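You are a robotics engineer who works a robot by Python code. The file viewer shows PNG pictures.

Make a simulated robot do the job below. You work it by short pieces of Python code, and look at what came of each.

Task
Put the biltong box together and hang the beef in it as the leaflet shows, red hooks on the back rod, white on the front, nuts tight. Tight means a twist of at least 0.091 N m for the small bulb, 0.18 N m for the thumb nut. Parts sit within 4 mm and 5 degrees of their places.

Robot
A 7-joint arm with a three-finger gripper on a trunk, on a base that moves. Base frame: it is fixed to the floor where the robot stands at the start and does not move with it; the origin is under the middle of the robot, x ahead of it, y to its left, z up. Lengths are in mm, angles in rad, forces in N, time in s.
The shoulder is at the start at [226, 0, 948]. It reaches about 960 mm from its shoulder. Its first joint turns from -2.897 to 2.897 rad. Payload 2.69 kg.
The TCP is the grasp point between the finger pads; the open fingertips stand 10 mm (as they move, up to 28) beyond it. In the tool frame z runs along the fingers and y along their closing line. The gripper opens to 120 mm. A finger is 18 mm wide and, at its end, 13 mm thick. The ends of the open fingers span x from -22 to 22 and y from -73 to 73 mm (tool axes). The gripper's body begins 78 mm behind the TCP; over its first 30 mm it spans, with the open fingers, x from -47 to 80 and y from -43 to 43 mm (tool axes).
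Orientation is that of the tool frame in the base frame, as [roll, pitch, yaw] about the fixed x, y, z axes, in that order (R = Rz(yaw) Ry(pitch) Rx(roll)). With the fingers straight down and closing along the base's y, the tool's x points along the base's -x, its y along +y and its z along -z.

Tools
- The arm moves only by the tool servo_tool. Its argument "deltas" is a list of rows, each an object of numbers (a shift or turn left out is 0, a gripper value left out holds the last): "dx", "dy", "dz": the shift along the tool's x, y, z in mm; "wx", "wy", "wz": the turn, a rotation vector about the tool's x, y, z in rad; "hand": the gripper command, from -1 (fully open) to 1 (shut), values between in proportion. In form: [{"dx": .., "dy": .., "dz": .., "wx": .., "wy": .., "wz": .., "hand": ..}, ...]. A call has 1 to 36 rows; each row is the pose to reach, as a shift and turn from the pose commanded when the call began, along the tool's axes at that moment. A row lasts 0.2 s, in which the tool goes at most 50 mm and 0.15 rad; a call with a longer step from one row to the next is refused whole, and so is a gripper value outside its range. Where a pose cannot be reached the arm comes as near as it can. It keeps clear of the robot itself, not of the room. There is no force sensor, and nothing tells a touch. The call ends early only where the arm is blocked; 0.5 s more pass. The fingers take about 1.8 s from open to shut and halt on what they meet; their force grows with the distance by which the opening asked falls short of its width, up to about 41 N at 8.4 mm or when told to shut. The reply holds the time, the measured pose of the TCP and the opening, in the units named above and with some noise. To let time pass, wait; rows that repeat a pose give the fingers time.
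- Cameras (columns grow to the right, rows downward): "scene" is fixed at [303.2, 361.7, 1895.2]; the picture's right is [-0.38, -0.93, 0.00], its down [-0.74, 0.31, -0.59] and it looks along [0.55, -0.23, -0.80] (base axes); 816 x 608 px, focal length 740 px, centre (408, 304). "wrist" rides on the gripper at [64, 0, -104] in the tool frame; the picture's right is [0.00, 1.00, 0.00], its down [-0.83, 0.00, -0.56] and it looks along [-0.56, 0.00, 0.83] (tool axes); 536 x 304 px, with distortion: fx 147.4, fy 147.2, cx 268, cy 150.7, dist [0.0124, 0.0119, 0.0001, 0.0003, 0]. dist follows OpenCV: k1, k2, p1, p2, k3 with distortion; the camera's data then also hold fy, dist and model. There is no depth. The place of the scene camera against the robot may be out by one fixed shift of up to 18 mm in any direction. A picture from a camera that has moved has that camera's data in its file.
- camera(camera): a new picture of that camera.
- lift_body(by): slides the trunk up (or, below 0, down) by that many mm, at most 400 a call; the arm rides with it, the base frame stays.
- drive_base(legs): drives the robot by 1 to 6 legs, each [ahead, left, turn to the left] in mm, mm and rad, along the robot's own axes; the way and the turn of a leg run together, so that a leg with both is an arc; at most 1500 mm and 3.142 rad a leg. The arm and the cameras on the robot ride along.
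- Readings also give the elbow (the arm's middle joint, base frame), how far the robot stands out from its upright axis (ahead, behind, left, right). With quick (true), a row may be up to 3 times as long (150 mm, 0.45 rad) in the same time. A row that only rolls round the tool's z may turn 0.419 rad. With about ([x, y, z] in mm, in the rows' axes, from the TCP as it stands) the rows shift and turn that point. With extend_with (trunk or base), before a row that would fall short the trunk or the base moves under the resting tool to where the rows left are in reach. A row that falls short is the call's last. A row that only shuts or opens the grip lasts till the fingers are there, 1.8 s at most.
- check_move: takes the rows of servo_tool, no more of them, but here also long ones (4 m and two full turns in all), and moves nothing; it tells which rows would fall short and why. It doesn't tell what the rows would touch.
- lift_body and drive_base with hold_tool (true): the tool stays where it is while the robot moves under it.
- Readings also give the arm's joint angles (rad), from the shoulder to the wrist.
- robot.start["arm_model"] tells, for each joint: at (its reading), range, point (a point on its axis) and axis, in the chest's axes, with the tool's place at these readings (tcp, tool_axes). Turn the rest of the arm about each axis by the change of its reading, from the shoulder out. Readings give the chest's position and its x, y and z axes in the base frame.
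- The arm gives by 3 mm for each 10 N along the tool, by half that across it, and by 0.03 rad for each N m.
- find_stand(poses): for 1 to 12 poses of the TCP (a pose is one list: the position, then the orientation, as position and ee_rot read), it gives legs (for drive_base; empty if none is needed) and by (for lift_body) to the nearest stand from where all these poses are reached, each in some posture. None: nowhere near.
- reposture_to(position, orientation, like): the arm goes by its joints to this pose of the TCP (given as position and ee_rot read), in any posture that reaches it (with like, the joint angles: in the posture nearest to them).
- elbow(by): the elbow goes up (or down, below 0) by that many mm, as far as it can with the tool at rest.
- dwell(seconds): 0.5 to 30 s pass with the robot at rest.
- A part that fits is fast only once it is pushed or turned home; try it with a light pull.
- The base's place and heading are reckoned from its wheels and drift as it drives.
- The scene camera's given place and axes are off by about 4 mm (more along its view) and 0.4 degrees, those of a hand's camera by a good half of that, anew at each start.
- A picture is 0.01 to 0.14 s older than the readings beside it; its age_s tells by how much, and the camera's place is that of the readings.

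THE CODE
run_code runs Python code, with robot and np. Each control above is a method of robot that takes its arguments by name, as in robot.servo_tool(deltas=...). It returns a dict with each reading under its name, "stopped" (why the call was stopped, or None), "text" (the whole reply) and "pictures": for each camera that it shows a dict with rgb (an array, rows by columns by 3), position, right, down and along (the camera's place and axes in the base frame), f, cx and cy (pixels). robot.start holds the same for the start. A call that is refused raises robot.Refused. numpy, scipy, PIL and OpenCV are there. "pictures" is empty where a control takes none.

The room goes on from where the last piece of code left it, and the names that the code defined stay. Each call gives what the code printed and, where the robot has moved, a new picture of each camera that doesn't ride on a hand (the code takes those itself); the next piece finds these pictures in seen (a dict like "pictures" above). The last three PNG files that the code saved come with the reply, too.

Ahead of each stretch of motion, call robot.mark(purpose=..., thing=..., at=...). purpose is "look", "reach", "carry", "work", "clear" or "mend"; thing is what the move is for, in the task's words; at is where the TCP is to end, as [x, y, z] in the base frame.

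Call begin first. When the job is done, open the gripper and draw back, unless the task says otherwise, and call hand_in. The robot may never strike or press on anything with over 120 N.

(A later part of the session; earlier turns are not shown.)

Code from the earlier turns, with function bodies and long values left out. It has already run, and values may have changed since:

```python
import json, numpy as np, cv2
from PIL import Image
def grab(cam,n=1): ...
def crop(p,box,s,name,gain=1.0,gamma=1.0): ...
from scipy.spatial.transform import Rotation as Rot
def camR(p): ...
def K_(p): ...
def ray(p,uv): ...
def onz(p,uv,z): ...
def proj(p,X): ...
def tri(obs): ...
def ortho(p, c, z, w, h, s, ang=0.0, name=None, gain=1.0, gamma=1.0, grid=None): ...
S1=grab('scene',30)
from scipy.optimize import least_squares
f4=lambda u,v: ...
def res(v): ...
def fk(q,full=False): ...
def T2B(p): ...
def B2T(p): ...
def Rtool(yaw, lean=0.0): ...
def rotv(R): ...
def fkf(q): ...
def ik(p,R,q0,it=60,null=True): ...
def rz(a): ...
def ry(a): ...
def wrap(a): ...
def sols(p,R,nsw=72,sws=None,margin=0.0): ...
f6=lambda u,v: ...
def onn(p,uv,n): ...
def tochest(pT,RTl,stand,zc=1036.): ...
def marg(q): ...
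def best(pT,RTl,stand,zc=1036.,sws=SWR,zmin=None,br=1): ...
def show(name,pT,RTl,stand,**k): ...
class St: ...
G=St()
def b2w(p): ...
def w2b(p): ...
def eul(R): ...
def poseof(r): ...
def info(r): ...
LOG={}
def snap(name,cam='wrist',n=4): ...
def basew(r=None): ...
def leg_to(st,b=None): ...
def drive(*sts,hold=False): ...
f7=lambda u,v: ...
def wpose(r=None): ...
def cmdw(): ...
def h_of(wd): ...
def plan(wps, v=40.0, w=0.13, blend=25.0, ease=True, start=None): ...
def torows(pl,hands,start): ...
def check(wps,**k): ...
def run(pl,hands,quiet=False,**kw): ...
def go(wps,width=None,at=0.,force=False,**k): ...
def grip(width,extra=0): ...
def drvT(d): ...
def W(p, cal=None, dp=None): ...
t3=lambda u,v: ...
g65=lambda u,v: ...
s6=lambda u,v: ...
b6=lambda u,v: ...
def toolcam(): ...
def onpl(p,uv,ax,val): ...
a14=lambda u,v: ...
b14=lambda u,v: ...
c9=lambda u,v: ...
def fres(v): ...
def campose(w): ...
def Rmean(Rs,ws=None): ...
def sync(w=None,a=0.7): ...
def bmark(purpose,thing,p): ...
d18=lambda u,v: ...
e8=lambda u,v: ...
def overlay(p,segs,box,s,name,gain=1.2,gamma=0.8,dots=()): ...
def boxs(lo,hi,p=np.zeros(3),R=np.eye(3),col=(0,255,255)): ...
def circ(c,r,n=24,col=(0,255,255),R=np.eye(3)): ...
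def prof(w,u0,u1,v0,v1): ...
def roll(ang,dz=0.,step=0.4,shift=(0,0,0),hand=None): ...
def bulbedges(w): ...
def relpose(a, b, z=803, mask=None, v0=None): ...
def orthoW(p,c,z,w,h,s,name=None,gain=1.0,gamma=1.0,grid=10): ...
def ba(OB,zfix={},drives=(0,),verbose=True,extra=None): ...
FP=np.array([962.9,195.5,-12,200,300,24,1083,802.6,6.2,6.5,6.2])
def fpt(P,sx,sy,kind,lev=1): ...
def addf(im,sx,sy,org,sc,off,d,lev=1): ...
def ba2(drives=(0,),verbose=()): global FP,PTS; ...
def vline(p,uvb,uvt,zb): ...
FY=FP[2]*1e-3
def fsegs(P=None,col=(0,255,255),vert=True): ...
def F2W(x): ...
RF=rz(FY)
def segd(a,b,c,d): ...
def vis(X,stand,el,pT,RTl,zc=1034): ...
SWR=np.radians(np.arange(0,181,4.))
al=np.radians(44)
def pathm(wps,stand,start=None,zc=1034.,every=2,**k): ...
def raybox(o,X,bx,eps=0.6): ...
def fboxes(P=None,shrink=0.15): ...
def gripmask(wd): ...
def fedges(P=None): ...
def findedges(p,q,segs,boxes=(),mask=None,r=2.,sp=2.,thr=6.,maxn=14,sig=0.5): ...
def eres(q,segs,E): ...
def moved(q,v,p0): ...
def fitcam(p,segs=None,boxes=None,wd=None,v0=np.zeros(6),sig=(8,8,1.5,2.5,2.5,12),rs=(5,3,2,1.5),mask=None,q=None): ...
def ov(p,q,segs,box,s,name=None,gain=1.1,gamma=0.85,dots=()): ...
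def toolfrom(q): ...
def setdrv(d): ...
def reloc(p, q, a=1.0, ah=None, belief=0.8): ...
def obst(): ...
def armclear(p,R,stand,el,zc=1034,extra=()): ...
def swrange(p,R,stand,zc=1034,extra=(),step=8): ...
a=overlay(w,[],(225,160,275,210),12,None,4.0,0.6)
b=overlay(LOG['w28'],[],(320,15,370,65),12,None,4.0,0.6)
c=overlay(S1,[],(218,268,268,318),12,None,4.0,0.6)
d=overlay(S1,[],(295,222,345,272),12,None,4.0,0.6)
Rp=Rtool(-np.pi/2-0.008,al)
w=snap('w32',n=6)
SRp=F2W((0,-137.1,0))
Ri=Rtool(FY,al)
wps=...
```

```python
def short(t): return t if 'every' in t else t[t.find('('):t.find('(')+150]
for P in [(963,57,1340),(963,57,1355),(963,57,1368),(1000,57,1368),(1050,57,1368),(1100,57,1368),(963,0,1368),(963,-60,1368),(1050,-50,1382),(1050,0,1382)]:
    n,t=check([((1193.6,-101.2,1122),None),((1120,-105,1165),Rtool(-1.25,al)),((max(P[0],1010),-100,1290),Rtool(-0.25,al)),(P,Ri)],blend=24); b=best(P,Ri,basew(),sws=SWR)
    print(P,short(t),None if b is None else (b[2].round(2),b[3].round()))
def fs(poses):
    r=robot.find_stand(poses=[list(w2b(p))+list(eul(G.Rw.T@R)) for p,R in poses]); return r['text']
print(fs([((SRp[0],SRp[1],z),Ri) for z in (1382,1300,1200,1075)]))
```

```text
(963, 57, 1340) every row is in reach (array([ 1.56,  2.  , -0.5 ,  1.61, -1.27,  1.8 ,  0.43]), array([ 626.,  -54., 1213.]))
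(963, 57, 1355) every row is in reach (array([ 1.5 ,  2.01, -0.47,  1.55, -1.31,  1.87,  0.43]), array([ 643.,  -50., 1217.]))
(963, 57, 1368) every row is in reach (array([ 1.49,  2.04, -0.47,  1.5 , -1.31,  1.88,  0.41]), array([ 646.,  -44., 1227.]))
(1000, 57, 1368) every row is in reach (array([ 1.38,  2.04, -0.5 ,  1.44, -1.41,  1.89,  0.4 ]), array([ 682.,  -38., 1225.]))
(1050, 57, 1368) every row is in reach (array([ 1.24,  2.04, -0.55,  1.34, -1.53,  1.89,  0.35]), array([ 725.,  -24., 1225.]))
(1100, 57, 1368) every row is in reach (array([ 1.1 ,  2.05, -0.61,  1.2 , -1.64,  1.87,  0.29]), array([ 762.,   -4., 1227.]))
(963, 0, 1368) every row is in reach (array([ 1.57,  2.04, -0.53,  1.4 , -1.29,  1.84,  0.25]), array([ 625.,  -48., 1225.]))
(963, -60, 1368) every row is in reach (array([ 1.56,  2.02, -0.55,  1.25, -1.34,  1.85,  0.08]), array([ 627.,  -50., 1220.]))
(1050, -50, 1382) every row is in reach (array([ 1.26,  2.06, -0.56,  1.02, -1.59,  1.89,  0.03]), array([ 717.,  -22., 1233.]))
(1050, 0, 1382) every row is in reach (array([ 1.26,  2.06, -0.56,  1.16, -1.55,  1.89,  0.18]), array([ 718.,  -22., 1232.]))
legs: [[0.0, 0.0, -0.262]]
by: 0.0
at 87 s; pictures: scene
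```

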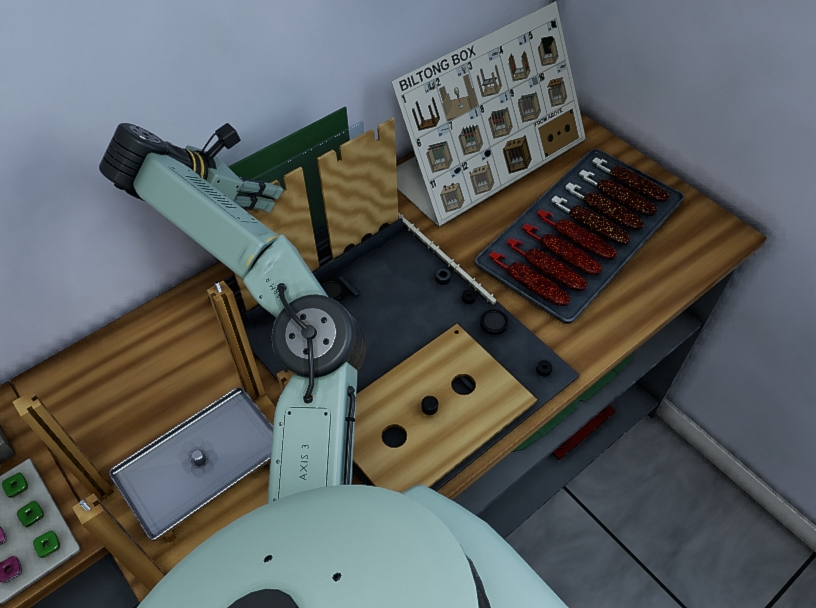

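```python
wps=[((1193.6,-101.2,1122),None,0.5),((1120,-105,1165),Rtool(-1.25,al)),((1020,-95,1290),Rtool(-0.25,al)),((975,-30,1369),Ri),((SRp[0]-3,SRp[1]-25,1369),Ri,0.6),((SRp[0]-1,SRp[1],1368),Ri,0.5)]
n,t=check(wps,blend=24); print(n,t)
if 'every' in t:
    r=go(wps,blend=24)
    w=snap('w33',n=10); s33=snap('s33','scene',12); sync(w,0.7); overlay(w,fsegs(vert=False),(0,0,536,304),3,'a.png',1.1,0.85)
```

```text
22 would fall short: row 21, 22 (row 21: the arm would meet the robot's body; short by 16.0 mm and 0.0 rad; no clear posture reaches the last pose from here; it does with the base 0.0 mm ahead and 100.0 to the left; it does with the tool turned by [0.175, 0.052, 0.175] rad about the base axes; with extend_with the robot looks for a place from which the rows are in reach)
at 87 s; pictures: scene
```

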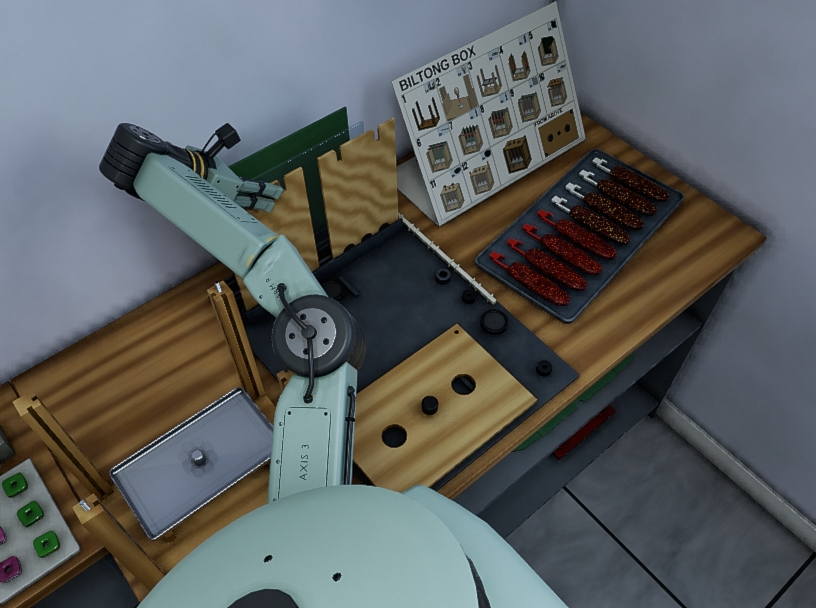

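```python
r=go([((1193.6,-101.2,1122),None,0.5),((1120,-100,1165),Rtool(-1.25,al)),((1050,-80,1240),Rtool(-0.4,al))],blend=24)
b=basew(); r=drive((b[0]+4,b[1],-0.28),hold=True); G.cal['drv'][G.drive]=G.cal['drv'][G.drive-1].copy()
sync()
wps=[((985,-40,1360),Ri),((SRp[0]-2,SRp[1]-30,1378),Ri,0.7),((SRp[0],SRp[1],1374),Ri,0.5)]
print(check(wps,blend=24))
```

```text
t=90.4 stop=None TCP(w)=[1052.2  -81.1 1242.5] zax=[ 0.64  -0.269 -0.719] yaw=-0.393 grip=5.2 q=[ 1.552  1.887 -0.815  1.585 -1.62   1.639  0.527] elbow(w)=[ 639.  -69. 1167.] chestz=1031 base=[282.8, 366.8, 0.298]
   meas-cmd [ 2.2 -1.1  2.5] [-0.002  0.001  0.004]
t=93.3 stop=None TCP(w)=[1056.2  -68.8 1241. ] zax=[ 0.645 -0.259 -0.719] yaw=-0.380 grip=5.2 q=[ 1.274  1.958 -0.838  1.696 -1.555  1.614  0.689] elbow(w)=[ 637. -118. 1190.] chestz=1034 base=[287.3, 368.3, 0.045]
base(w) [384.116 260.692  -0.253]
(10, 'every row is in reach')
at 93 s; pictures: scene
```

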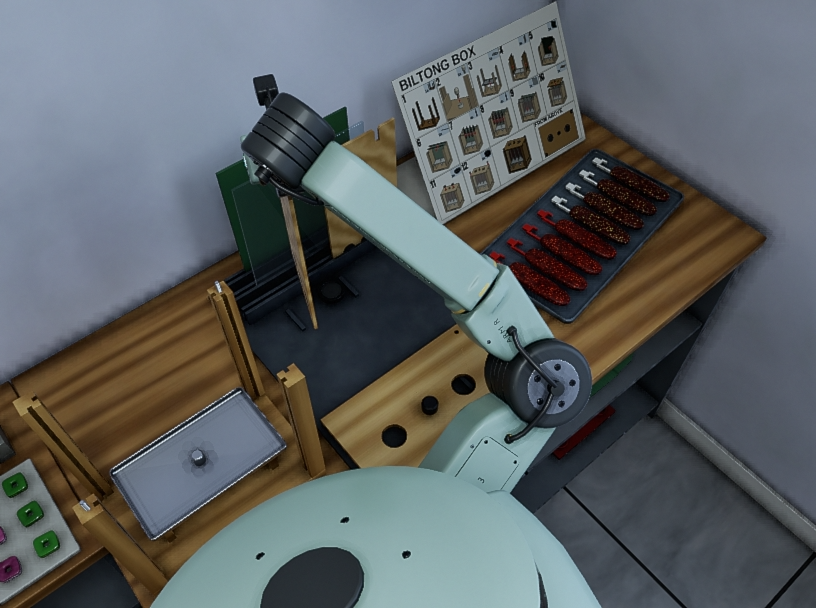

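```python
w=snap('w33',n=8)
def panelbox(p,R,PP=None):
    # side panel in the tool: centre of top edge and axes
    Rl=Rot.from_euler('y',-al).as_matrix()@np.diag([1.,-1,-1])   # panel axes (x along the edge, z up) in the tool
    return (p+R@Rl@np.array([0,0,8.]),R@Rl,(-80,-3.5,-279),(80,3.5,0))
p,R=cmdw(); pb=panelbox(p,R)
v,q=fitcam(w,boxes=fboxes()+[pb],sig=(10,10,1.5,3,3,15),rs=(6,4,3,2,1.5))
ov(w,q,fedges()+boxs(pb[2],pb[3],pb[0],pb[1],(255,0,0)),(0,0,536,220),3,'a.png')
```

```text
fit [ 0.69 -0.06 -0.   -0.   -0.03 -0.59] n 1 med 0.0 sd [ 5.25  9.97  1.5   3.    2.97 13.14]
at 93 s; pictures: a.png
```

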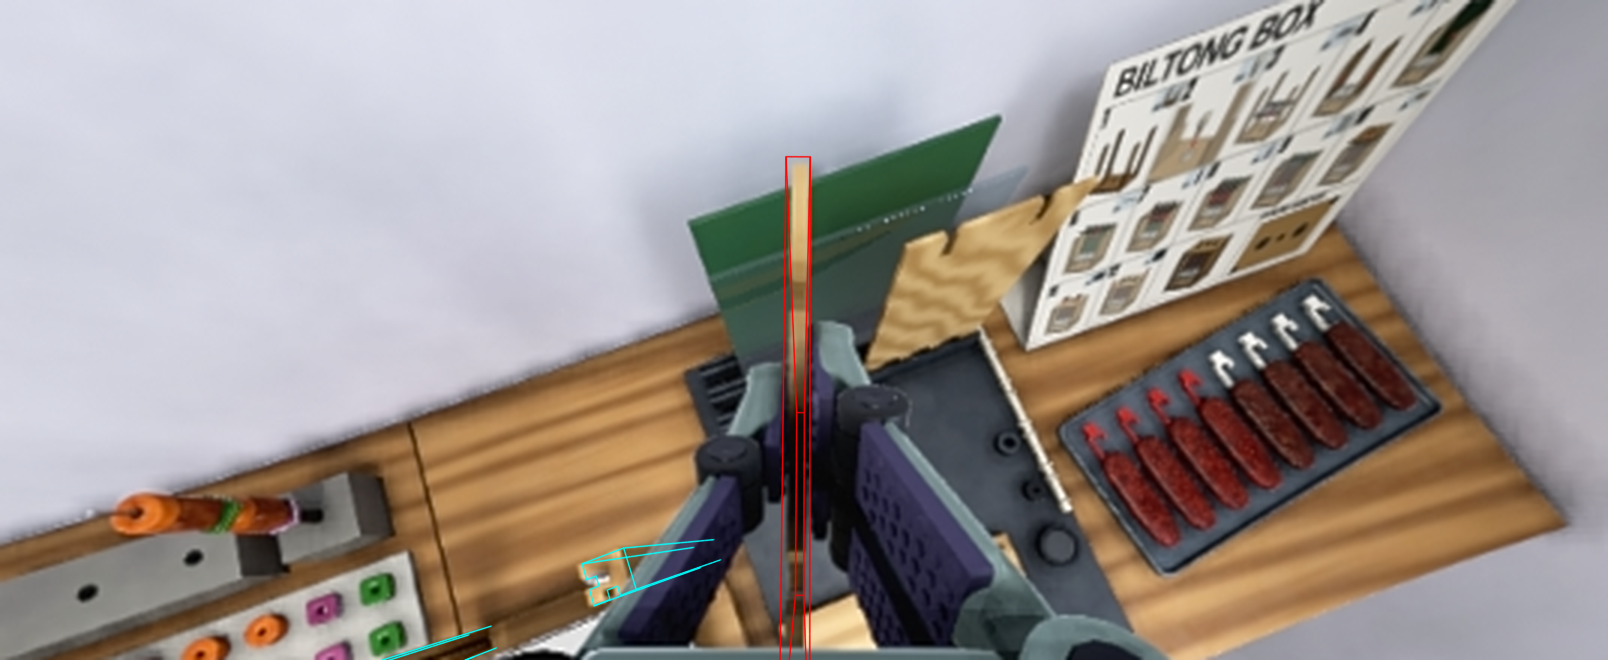

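```python
r=go(wps,blend=24)
w=snap('w34',n=10); s34=snap('s34','scene',12); sync(w,0.7)
p,R=cmdw(); pb=panelbox(p,R); pn=boxs((-79,-2.5,-278),(79,2.5,0),pb[0],pb[1],(255,0,0))
overlay(w,fsegs(vert=False),(100,40,436,220),4.5,'a.png',1.1,0.85)
overlay(s34,fsegs(vert=False)+pn,(170,220,330,400),7,'b.png',1.4,0.85)
```

```text
t=95.6 stop=None TCP(w)=[ 960.8   59.7 1374.9] zax=[ 0.695 -0.016 -0.719] yaw=-0.013 grip=5.2 q=[ 1.206  2.126 -0.476  1.539 -1.26   1.85   0.536] elbow(w)=[ 648.  -85. 1248.] chestz=1033 base=[287.3, 368.3, 0.043]
   meas-cmd [-0.5  2.2  0.9] [-0.005 -0.001 -0.005]
   read-cmd [-0.5  2.2  0.9]  cam-cmd [-0.5  0.7  0.5] [-0.001 -0.002 -0.006]
at 96 s; pictures: scene, a.png, b.png
```

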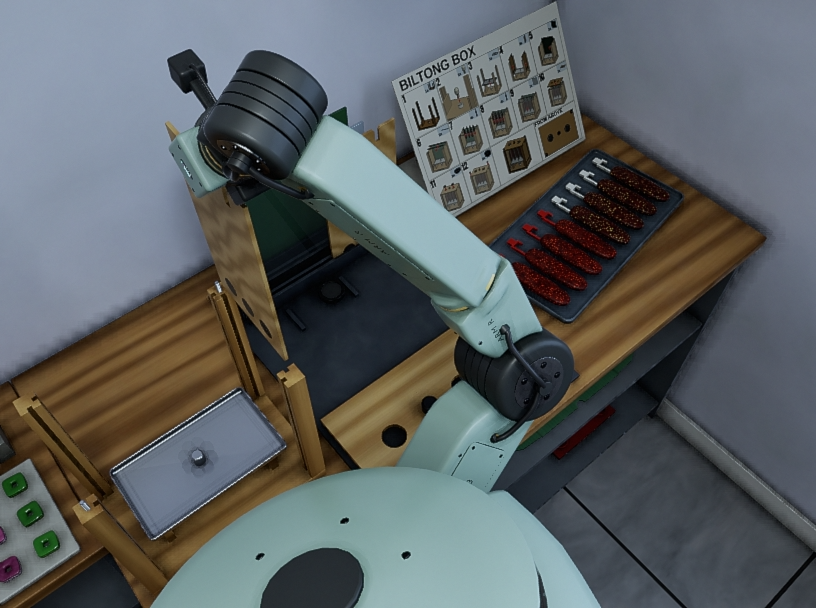

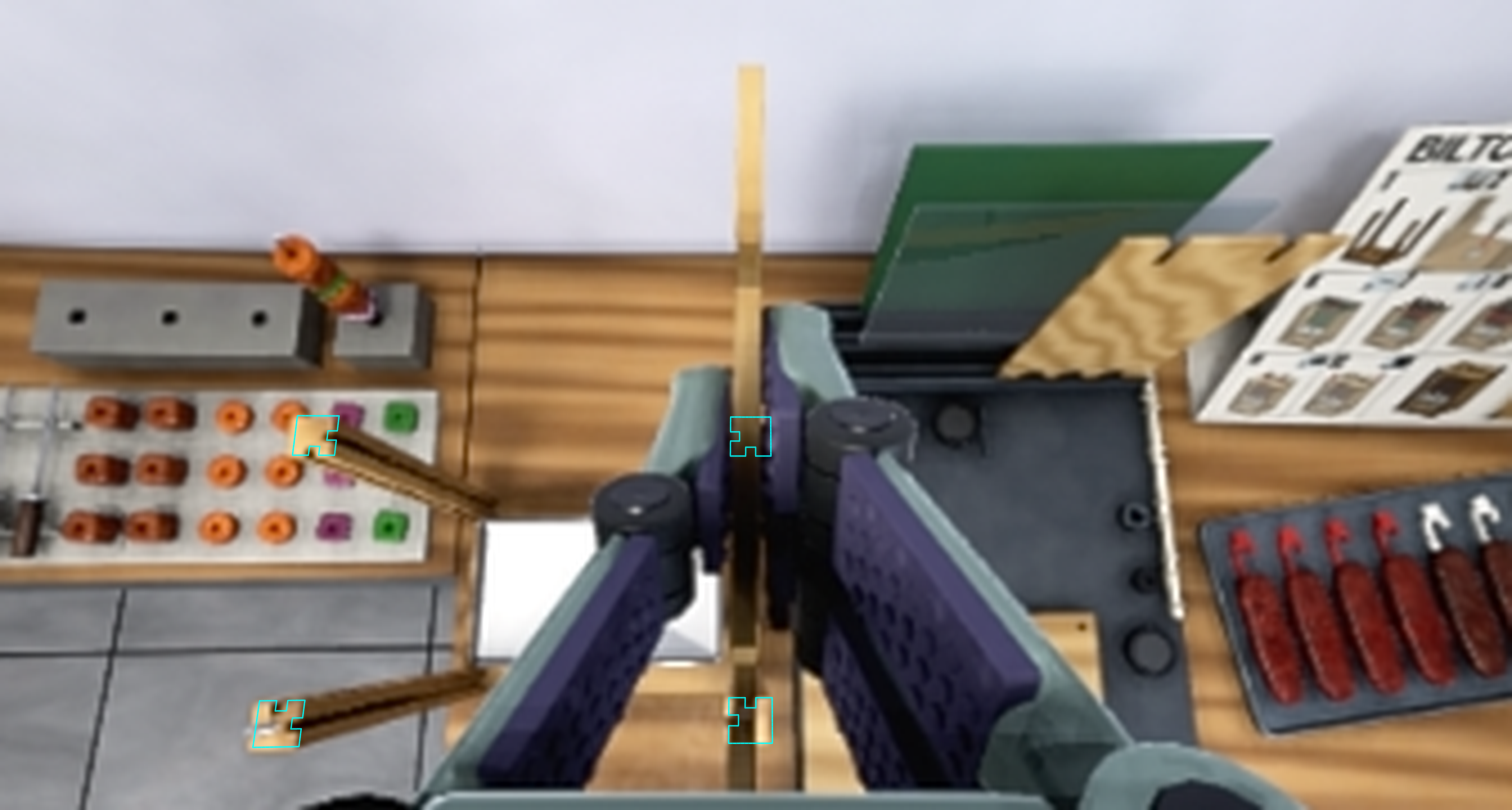

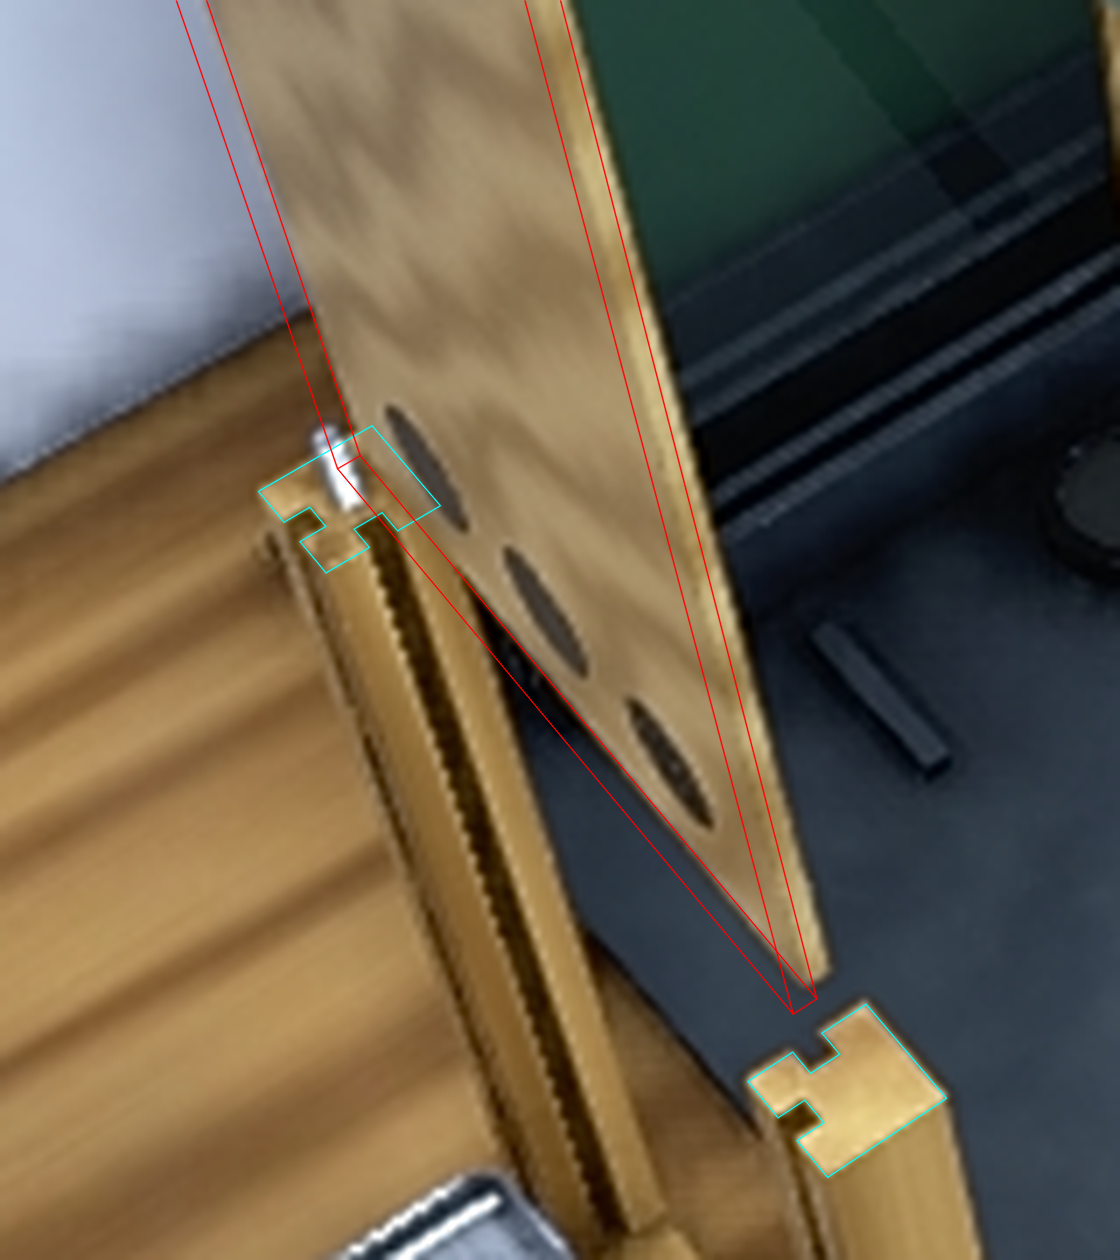

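```python
def jointfit(v0,sig,views,rs=(4,3,2,1.5,1.5),mu=None,extra=None,verbose=True):
    # views: list of (picture, f(v)->(cam,segs,boxes), mask, sigma px)
    v=np.array(v0,float); mu=v.copy() if mu is None else np.array(mu,float); sig=np.array(sig,float)
    for r in rs:
        Es=[]
        for p,f,mask,sp in views:
            q,segs,boxes=f(v); Es.append(findedges(p,q,segs,boxes,mask,r,thr=4.,maxn=24))
        def res(v):
            o=[(v-mu)/sig]
            for (p,f,mask,sp),E in zip(views,Es):
                if E:
                    q,segs,_=f(v); e=eres(q,segs,E)*np.array([x[4] for x in E])/(sp*r/1.5); o.append(np.sign(e)*np.sqrt(np.log1p(e*e)+1e-12))
            if extra: o.append(np.array(extra(v)))
            return np.concatenate(o)
        s=least_squares(res,v,max_nfev=15,x_scale=sig); v=s.x
    if verbose:
        print('v',v.round(2)); print('sd',np.sqrt(np.diag(np.linalg.pinv(s.jac.T@s.jac))).round(2))
        print([(len(E),np.median(np.abs(eres(*f(v)[:2],E))).round(2)) for (p,f,m,sp),E in zip(views,Es) if E])
    G.Es=Es; return v
def rect_edges(c,R,wd,th,ht,top=True):
    # c: centre of bottom edge; R: x along, y normal, z up
    return [(a,b) for a,b,_ in boxs((-wd/2,-th/2,0),(wd/2,th/2,ht),c,R)]
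def panelfit(wp,sp,c0,R0p,dims,dsig,toolrel,tsig,notch=True,wd=5.2,csig=(6,6,2,3,3,8),rs=(4,3,2,1.5,1.5),smask=None,fextra=(),d0=(0,0,0,0,0,0),psig=(8,8,8,30,30,30)):
    # v: 0:6 panel pose change (bottom centre; mrad), 6:12 wrist camera change, 12:15 width, thickness, height
    qw=W(wp); qs=W(sp); mask=gripmask(wd)
    mask[:213,262:273]=False
    def pan(v): return c0+v[:3],cv2.Rodrigues(v[3:6]*1e-3)[0]@R0p
    def pbox(v,e=0.15): c,R=pan(v); return (c,R,(-v[12]/2+e,-v[13]/2+e,e),(v[12]/2-e,v[13]/2-e,v[14]-e))
    def fw(v):
        c,R=pan(v); q=moved(qw,v[6:12],qw['position']); a,t,h=v[12]/2,v[13]/2,v[14]; L=lambda *x:c+R@np.array(x)
        S=[(L(-a,s*t,h),L(-50,s*t,h)) for s in (1,-1)]+[(L(50,s*t,h),L(a,s*t,h)) for s in (1,-1)]+[(L(s*a,-t,h),L(s*a,t,h)) for s in (1,-1)]
        return q,fedges()+S,fboxes()+[pbox(v)]+list(fextra)
    def fs_(v):
        c,R=pan(v); return qs,rect_edges(c,R,*v[12:15]),[pbox(v)]+fboxes()+list(fextra)
    def ex(v):
        c,R=pan(v); pt,Rt_=toolfrom(moved(qw,v[6:12],qw['position']))
        return (R.T@(pt-(c+R[:,2]*v[14]))-toolrel)/np.array(tsig)
    mu=np.r_[np.zeros(12),dims]; v0=mu.copy(); v0[:6]=d0
    v=jointfit(v0,np.r_[psig,csig,dsig],[(wp,fw,mask,0.35),(sp,fs_,smask,0.3)],rs=rs,extra=ex,mu=mu)
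    c,R=pan(v); q=moved(qw,v[6:12],qw['position']); pt,Rt_=toolfrom(q)
    RFm=rz(FP[2]*1e-3); cf=RFm.T@(c-F2W((0,0,0)))
    print('foot centre (frame)',cf.round(2),'above top',round(c[2]-FP[6],2),'tilt mrad',(Rot.from_matrix(R@R0p.T).as_rotvec()*1e3).round(1),'tool rel',(R.T@(pt-(c+R[:,2]*v[14]))).round(1))
    return dict(c=c,R=R,dims=v[12:15],q=q,pt=pt,Rt=Rt_,segs=rect_edges(c,R,*v[12:15]))
def armmask(sp):
    q=W(sp); m=np.zeros((608,816),np.uint8); p,R=wpose(); el=b2w(G.last['elbow']); wr=p-235*R[:,2]; b=basew(); zc=G.last['chest position'][2]; f=np.array([np.cos(b[2]),np.sin(b[2]),0]); b0=np.array([b[0],b[1],0]); sh=b0+226.5*f+[0,0,zc]
    for a,c,rad in ((sh,el,55),(el,wr,50),(el,el,70),(wr,wr,66),(wr,p-80*R[:,2],58),(p-80*R[:,2],p+20*R[:,2],36),(p+R@[40,0,-112],p+R@[68,0,-108],24),(b0+157*f+[0,0,zc+400],)*2+(135,)):
        for X in np.linspace(a,c,14):
            d=(X-q['position'])@q['along']
            if d>100: cv2.circle(m,tuple(proj(q,X).round().astype(int)),int(rad*740/d),1,-1)
    return m>0
p,R=cmdw(); pb=panelbox(p,R); c0=pb[0]-RF[:,2]*278
F1=panelfit(w,s34,c0,RF,(158,5,278),(1.5,.3,1.5),(0,0,-7.5),(2,0.7,1.5),smask=armmask(s34),d0=(2,-4.5,0,-12,0,0))
a=ov(s34,W(s34),fsegs(vert=False)+[(a,b,(255,0,0)) for a,b in F1['segs']],(200,265,250,315),12,None,1.4)
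b=ov(s34,W(s34),fsegs(vert=False)+[(a,b,(255,0,0)) for a,b in F1['segs']],(260,340,310,390),12,None,1.4)
Image.fromarray(np.hstack([a,b])).save('a.png')
```

```text
v [  0.76  -5.84  -1.46 -13.68  -2.13 -14.15   0.83  -1.83  -1.39   0.47  -0.48  -1.74 157.89   4.78 277.81]
sd [1.48 0.53 2.03 2.27 5.84 1.75 1.09 0.72 0.8  1.69 2.19 1.81 0.89 0.15 1.42]
[(115, np.float64(0.23)), (77, np.float64(0.13))]
foot centre (frame) [   0.47 -141.91 1103.03] above top 18.17 tilt mrad [-13.7  -2.1 -14.2] tool rel [ 0.5  0.  -7.7]
at 96 s; pictures: a.png
```

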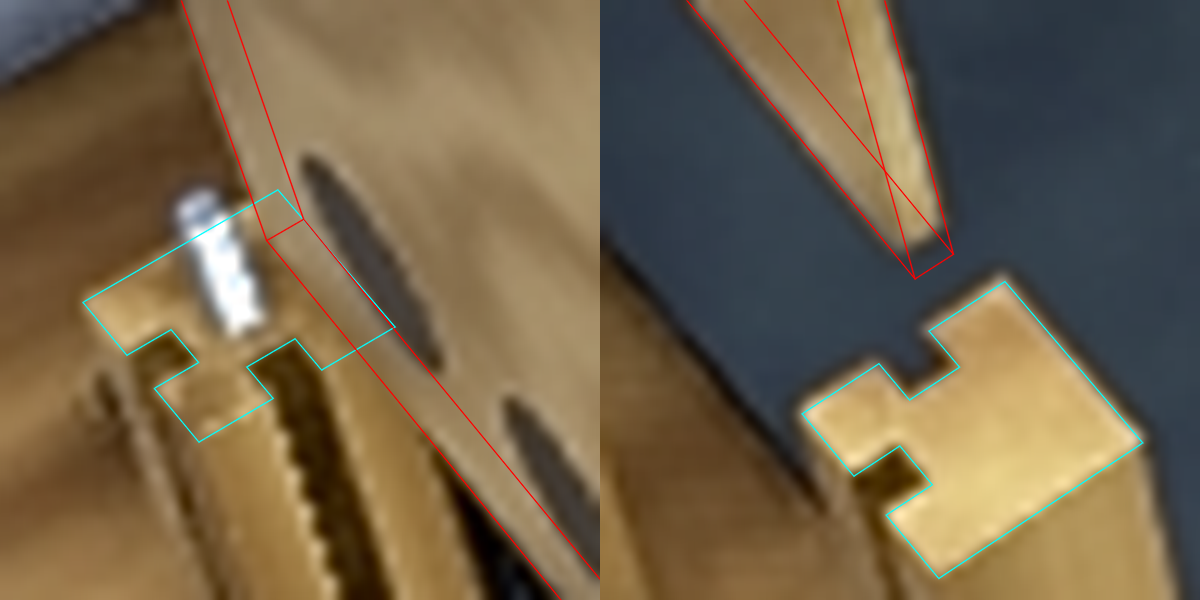

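```python
def believe(F): G.cmd=(w2b(F['pt']),G.Rw.T@F['Rt'])
def ptarget(F,cf,rv=(0,0,0),R0p=None):
    # tool pose that puts the foot centre at frame coords cf (z above the post tops), turned by rv (frame axes)
    Rn=RF@Rot.from_rotvec(rv).as_matrix()@(np.eye(3) if R0p is None else R0p); Rd=Rn@F['R'].T; cn=F2W((cf[0],cf[1],FP[6]+cf[2]))
    return cn+Rd@(F['pt']-F['c']),Rd@F['Rt']
def predict(F):
    p,R=cmdw(); Rd=R@F['Rt'].T; return p+Rd@(F['c']-F['pt']),Rd@F['R']
def corners(F):
    o=[]
    for s in (-1,1):
        x=RF.T@(F['c']+s*F['R'][:,0]*F['dims'][0]/2-F2W((0,0,FP[6]))); o.append(x.round(2))
    return o
believe(F1)
TILT=(0,-0.025,0)   # front corner low
tg=ptarget(F1,(0.8,-137.1,5),TILT)
r=go([tg],v=8)
w=snap('w35',n=10); s35=snap('s35','scene',16)
c0,R0p=predict(F1)
F2=panelfit(w,s35,c0,R0p,(158,4.8,278),(1.5,.3,1.5),(0.5,0,-7.7),(2,0.7,1.5),smask=armmask(s35),rs=(3,2,1.5,1.5),psig=(3,3,1.5,10,10,10))
print(corners(F2))
def showc(s,F,boxes=((205,272,240,307),(272,352,307,387)),sc=20,gain=1.4):
    ims=[ov(s,W(s),fsegs(vert=False)+[(a,b,(255,0,0)) for a,b in F['segs']],bx,sc*0.5,None,gain) for bx in boxes]; raw=[ov(s,W(s),[],bx,sc,None,gain) for bx in boxes]
    Image.fromarray(np.hstack(raw+[np.vstack(ims)])).save('a.png')
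showc(s35,F2,sc=18)
```

```text
t=96.8 stop=None TCP(w)=[ 956.3   58.3 1360.9] zax=[ 0.706  0.011 -0.708] yaw=-0.008 grip=5.2 q=[ 1.223  2.073 -0.456  1.604 -1.25   1.833  0.552] elbow(w)=[ 643.  -96. 1235.] chestz=1033 base=[287.3, 368.3, 0.043]
   meas-cmd [0.4 0.8 1. ] [-0.001  0.009  0.009]
v [ -2.25  -0.83  -0.12   2.31   7.83   6.91   2.1   -1.28  -0.39  -2.04   0.47  -0.02 158.4    4.72 278.85]
sd [0.87 0.3  1.13 1.62 4.01 1.63 0.91 0.61 0.68 1.5  1.99 1.52 0.76 0.16 1.06]
[(128, np.float64(0.22)), (80, np.float64(0.12))]
foot centre (frame) [  -1.44 -137.96 1089.74] above top 4.88 tilt mrad [2.3 7.8 6.9] tool rel [ 0.5 -0.1 -7.3]
[array([ -80.63, -138.5 ,    3.52]), array([  77.75, -137.42,    6.24])]
at 97 s; pictures: scene, a.png
```

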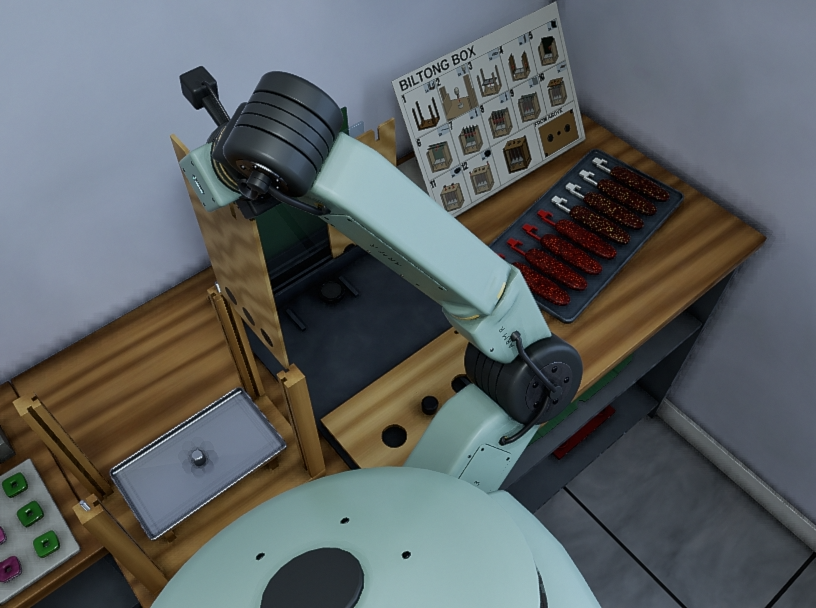

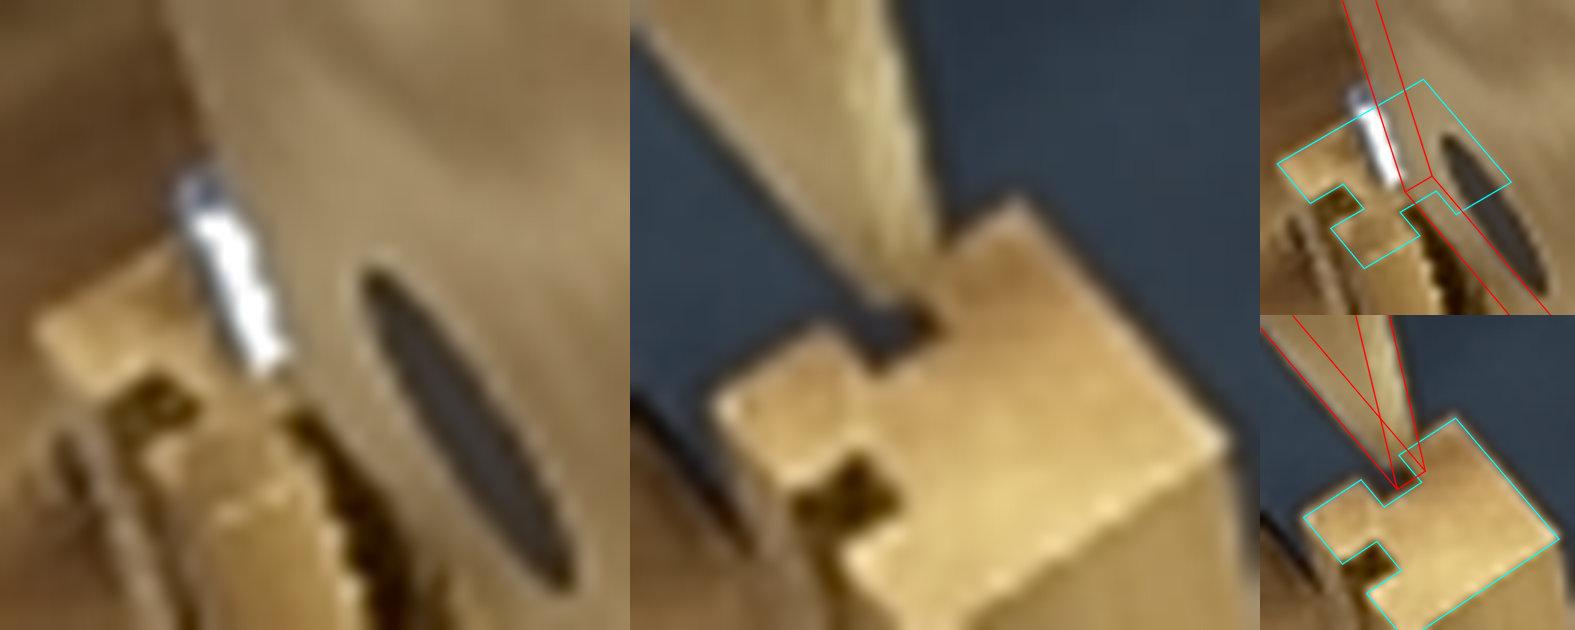

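```python
believe(F2)
t1=ptarget(F2,(0,-137.0,3.5),(0,-0.02,0)); t2=ptarget(F2,(0,-137.0,-1.5),(0,-0.02,0))
r=go([t1,t2],v=3,blend=2)
w=snap('w36',n=10); s36=snap('s36','scene',16)
c0,R0p=predict(F2)
F3=panelfit(w,s36,c0,R0p,(158.2,4.75,278.5),(1.,.2,1.),(0.5,0,-7.4),(1.5,0.7,1.),smask=armmask(s36),rs=(3,2,1.5,1.5),psig=(3,3,2,10,10,10))
print(corners(F3)); showc(s36,F3,sc=18)
```

```text
t=98.1 stop=None TCP(w)=[ 957.5   60.1 1355.5] zax=[ 0.713  0.005 -0.701] yaw=-0.013 grip=5.2 q=[ 1.229  2.059 -0.459  1.641 -1.258  1.815  0.572] elbow(w)=[ 639.  -97. 1229.] chestz=1033 base=[287.3, 368.3, 0.043]
   meas-cmd [1.1 2.5 0.6] [ 0.001 -0.008  0.002]
v [  2.73   1.01   0.61   0.27  -6.9   -1.17   0.44  -1.41  -1.01  -1.71   1.47  -3.42 158.19   4.71 278.38]
sd [0.88 0.29 1.11 1.44 3.86 1.48 0.89 0.53 0.64 1.4  1.97 1.38 0.66 0.13 0.86]
[(128, np.float64(0.25)), (81, np.float64(0.12))]
foot centre (frame) [   2.72 -135.95 1083.97] above top -0.89 tilt mrad [ 0.3 -6.9 -1.2] tool rel [ 0.1  0.  -7.6]
[array([ -76.35, -135.86,   -3.01]), array([  81.78, -136.04,    1.24])]
at 98 s; pictures: scene, a.png
```

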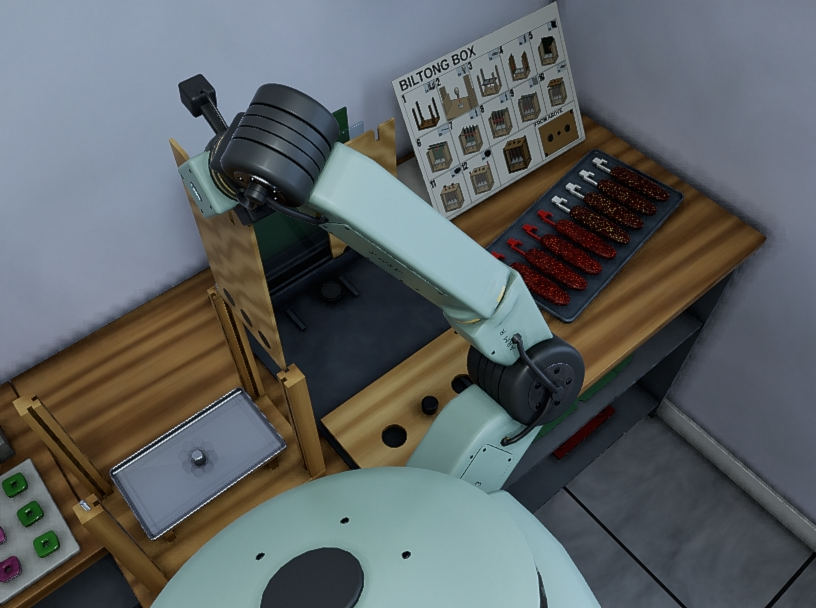

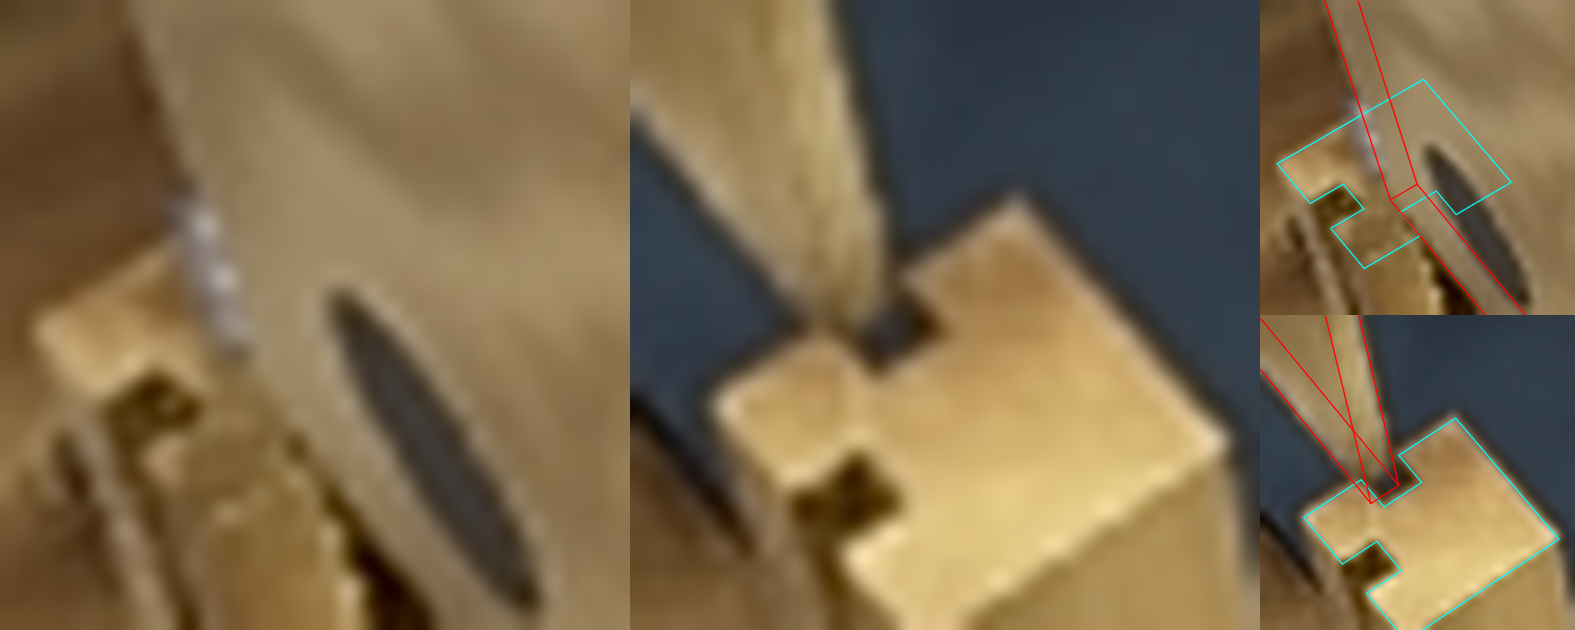

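```python
believe(F3)
t1=ptarget(F3,(1.5,-137.1,-0.5),(0,-0.022,0)); t2=ptarget(F3,(0,-137.1,-1.5),(0,-0.015,0)); t3_=ptarget(F3,(0,-137.1,-4.5),(0,-0.008,0))
r=go([t1,t2,t3_],v=2,w=0.01,blend=1)
w=snap('w37',n=10); s37=snap('s37','scene',16)
c0,R0p=predict(F3)
F4=panelfit(w,s37,c0,R0p,(158.2,4.75,278.5),(1.,.2,1.),(0.3,0,-7.5),(1.5,0.7,1.),smask=armmask(s37),rs=(3,2,1.5,1.5),psig=(3,3,3,10,10,10))
print(corners(F4)); showc(s37,F4,sc=18)
```

```text
t=99.3 stop=None TCP(w)=[ 960.1   59.6 1352.2] zax=[ 0.703  0.005 -0.712] yaw=-0.016 grip=5.2 q=[ 1.227  2.059 -0.468  1.637 -1.255  1.82   0.571] elbow(w)=[ 644.  -97. 1228.] chestz=1033 base=[287.3, 368.3, 0.043]
   meas-cmd [0.8 2.1 1. ] [ 0.003 -0.003  0.002]
v [  0.38   0.36   0.1    1.91  -2.     0.55   2.31  -2.1   -0.15  -2.04   1.41  -1.3  158.19   4.75 278.56]
sd [0.94 0.32 1.22 1.54 4.01 1.52 0.9  0.56 0.66 1.47 1.98 1.39 0.66 0.13 0.89]
[(134, np.float64(0.28)), (79, np.float64(0.09))]
foot centre (frame) [   0.37 -136.73 1080.46] above top -4.4 tilt mrad [ 1.9 -2.   0.5] tool rel [ 0.2 -0.  -7.2]
[array([ -78.72, -136.78,   -5.19]), array([  79.47, -136.69,   -3.61])]
at 99 s; pictures: scene, a.png
```

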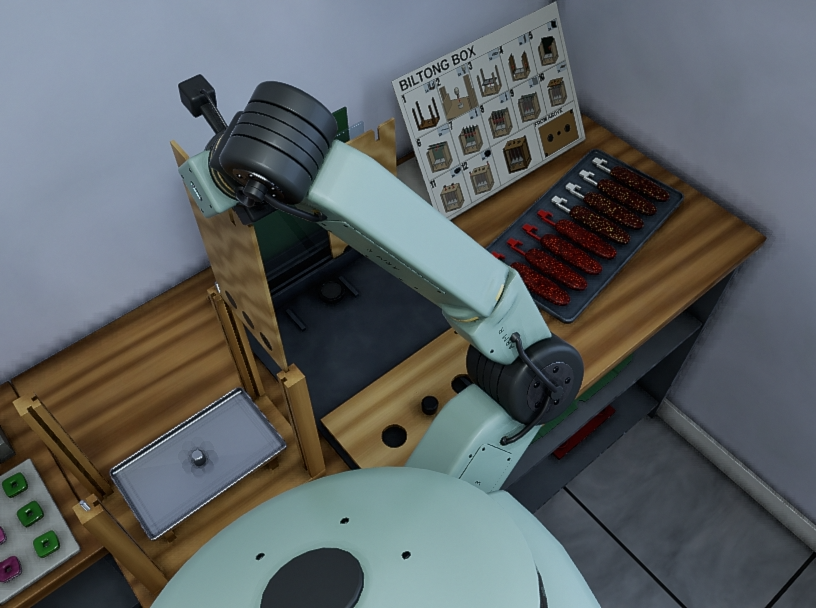

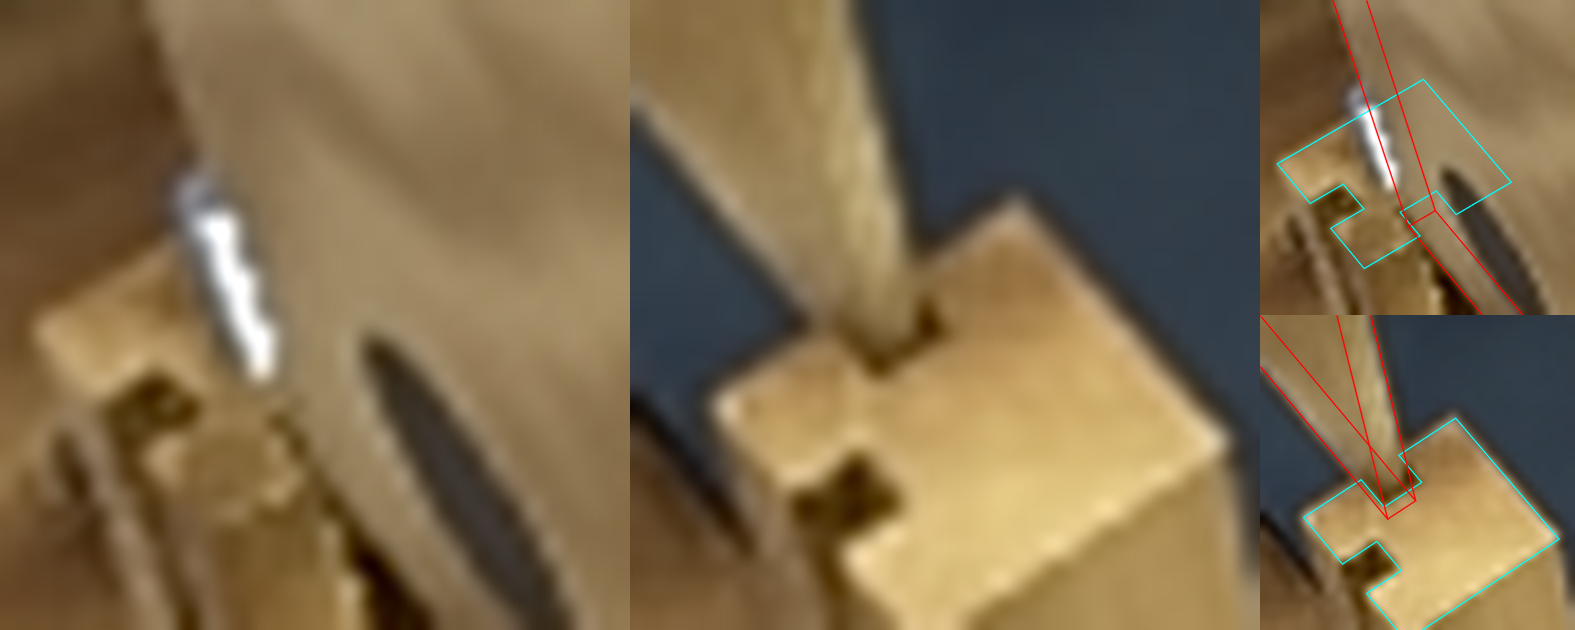

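```python
tg=ptarget(F3,(0,-137.1,-19),(0,0,0))
r=go([tg],v=5,w=0.02)
w=snap('w38',n=6); s38=snap('s38','scene',10)
c0,R0p=predict(F3)
F5=panelfit(w,s38,c0,R0p,(158.2,4.75,278.5),(1.,.2,1.),(0.3,0,-7.5),(1.5,0.7,1.),smask=armmask(s38),rs=(3,2,1.5),psig=(3,3,6,10,10,10))
print(corners(F5)); showc(s38,F5,sc=12)
```

```text
t=100.5 stop=None TCP(w)=[ 961.2   59.6 1337.5] zax=[ 0.694  0.006 -0.72 ] yaw=-0.013 grip=5.2 q=[ 1.216  2.032 -0.476  1.676 -1.264  1.824  0.586] elbow(w)=[ 646. -104. 1219.] chestz=1033 base=[287.3, 368.3, 0.043]
   meas-cmd [-0.2  2.1  0.8] [0.001 0.001 0.003]
v [  0.09   0.14   0.13   1.26   0.24   1.47   2.32  -1.49   0.98  -3.15   2.21  -1.33 158.28   4.75 278.44]
sd [1.   0.34 1.31 1.51 4.12 1.62 0.87 0.55 0.62 1.49 2.03 1.34 0.69 0.13 0.92]
[(139, np.float64(0.24)), (70, np.float64(0.14))]
foot centre (frame) [   0.09 -136.96 1065.99] above top -18.87 tilt mrad [1.3 0.2 1.5] tool rel [-0.1 -0.  -7.1]
[array([ -79.05, -137.07,  -18.85]), array([  79.23, -136.84,  -18.89])]
at 101 s; pictures: scene, a.png
```

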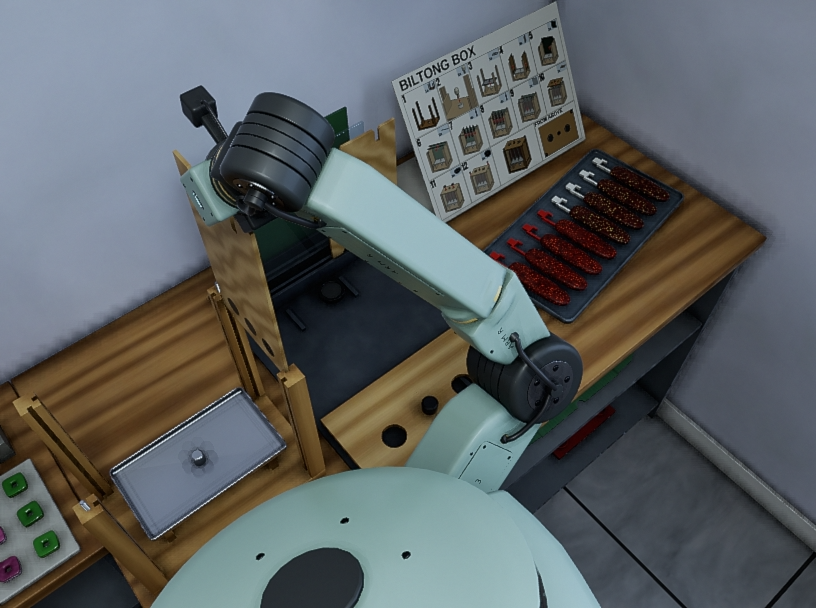

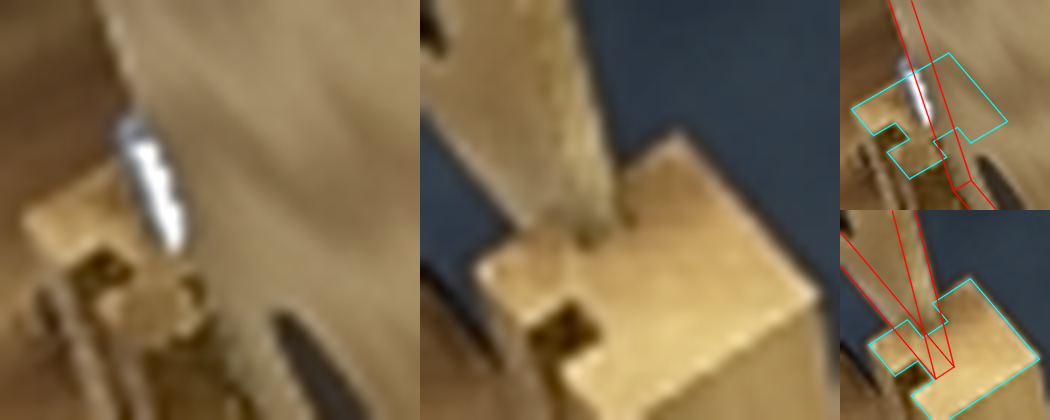

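```python
bmark('work','side panel',ptarget(F3,(0,-137.1,-280))[0])
t1=ptarget(F3,(0,-137.1,-268)); t2=ptarget(F3,(0,-137.1,-280.5))
r=go([t1,t2+(0.25,)],v=26,blend=0)
w=snap('w39',n=6); s39=snap('s39','scene',10); sync(w,0)
p,R=cmdw(); print(p)
overlay(s39,fsegs(vert=False),(170,220,340,490),4.5,'a.png',1.4)
```

```text
t=103.7 stop=None TCP(w)=[ 961.    58.8 1076.2] zax=[ 0.696  0.004 -0.718] yaw=-0.017 grip=5.2 q=[ 1.382  1.513 -0.742  2.4   -1.518  1.606  0.749] elbow(w)=[ 599. -159. 1030.] chestz=1028 base=[287.3, 368.3, 0.045]
   meas-cmd [-0.5  1.3  1. ] [ 0.002 -0.002  0.   ]
   read-cmd [-0.5  1.3  1. ]  cam-cmd [-1.3  1.1  1. ] [ 0.003 -0.001  0.001]
[ 961.425   57.498 1075.172]
at 104 s; pictures: scene, a.png
```

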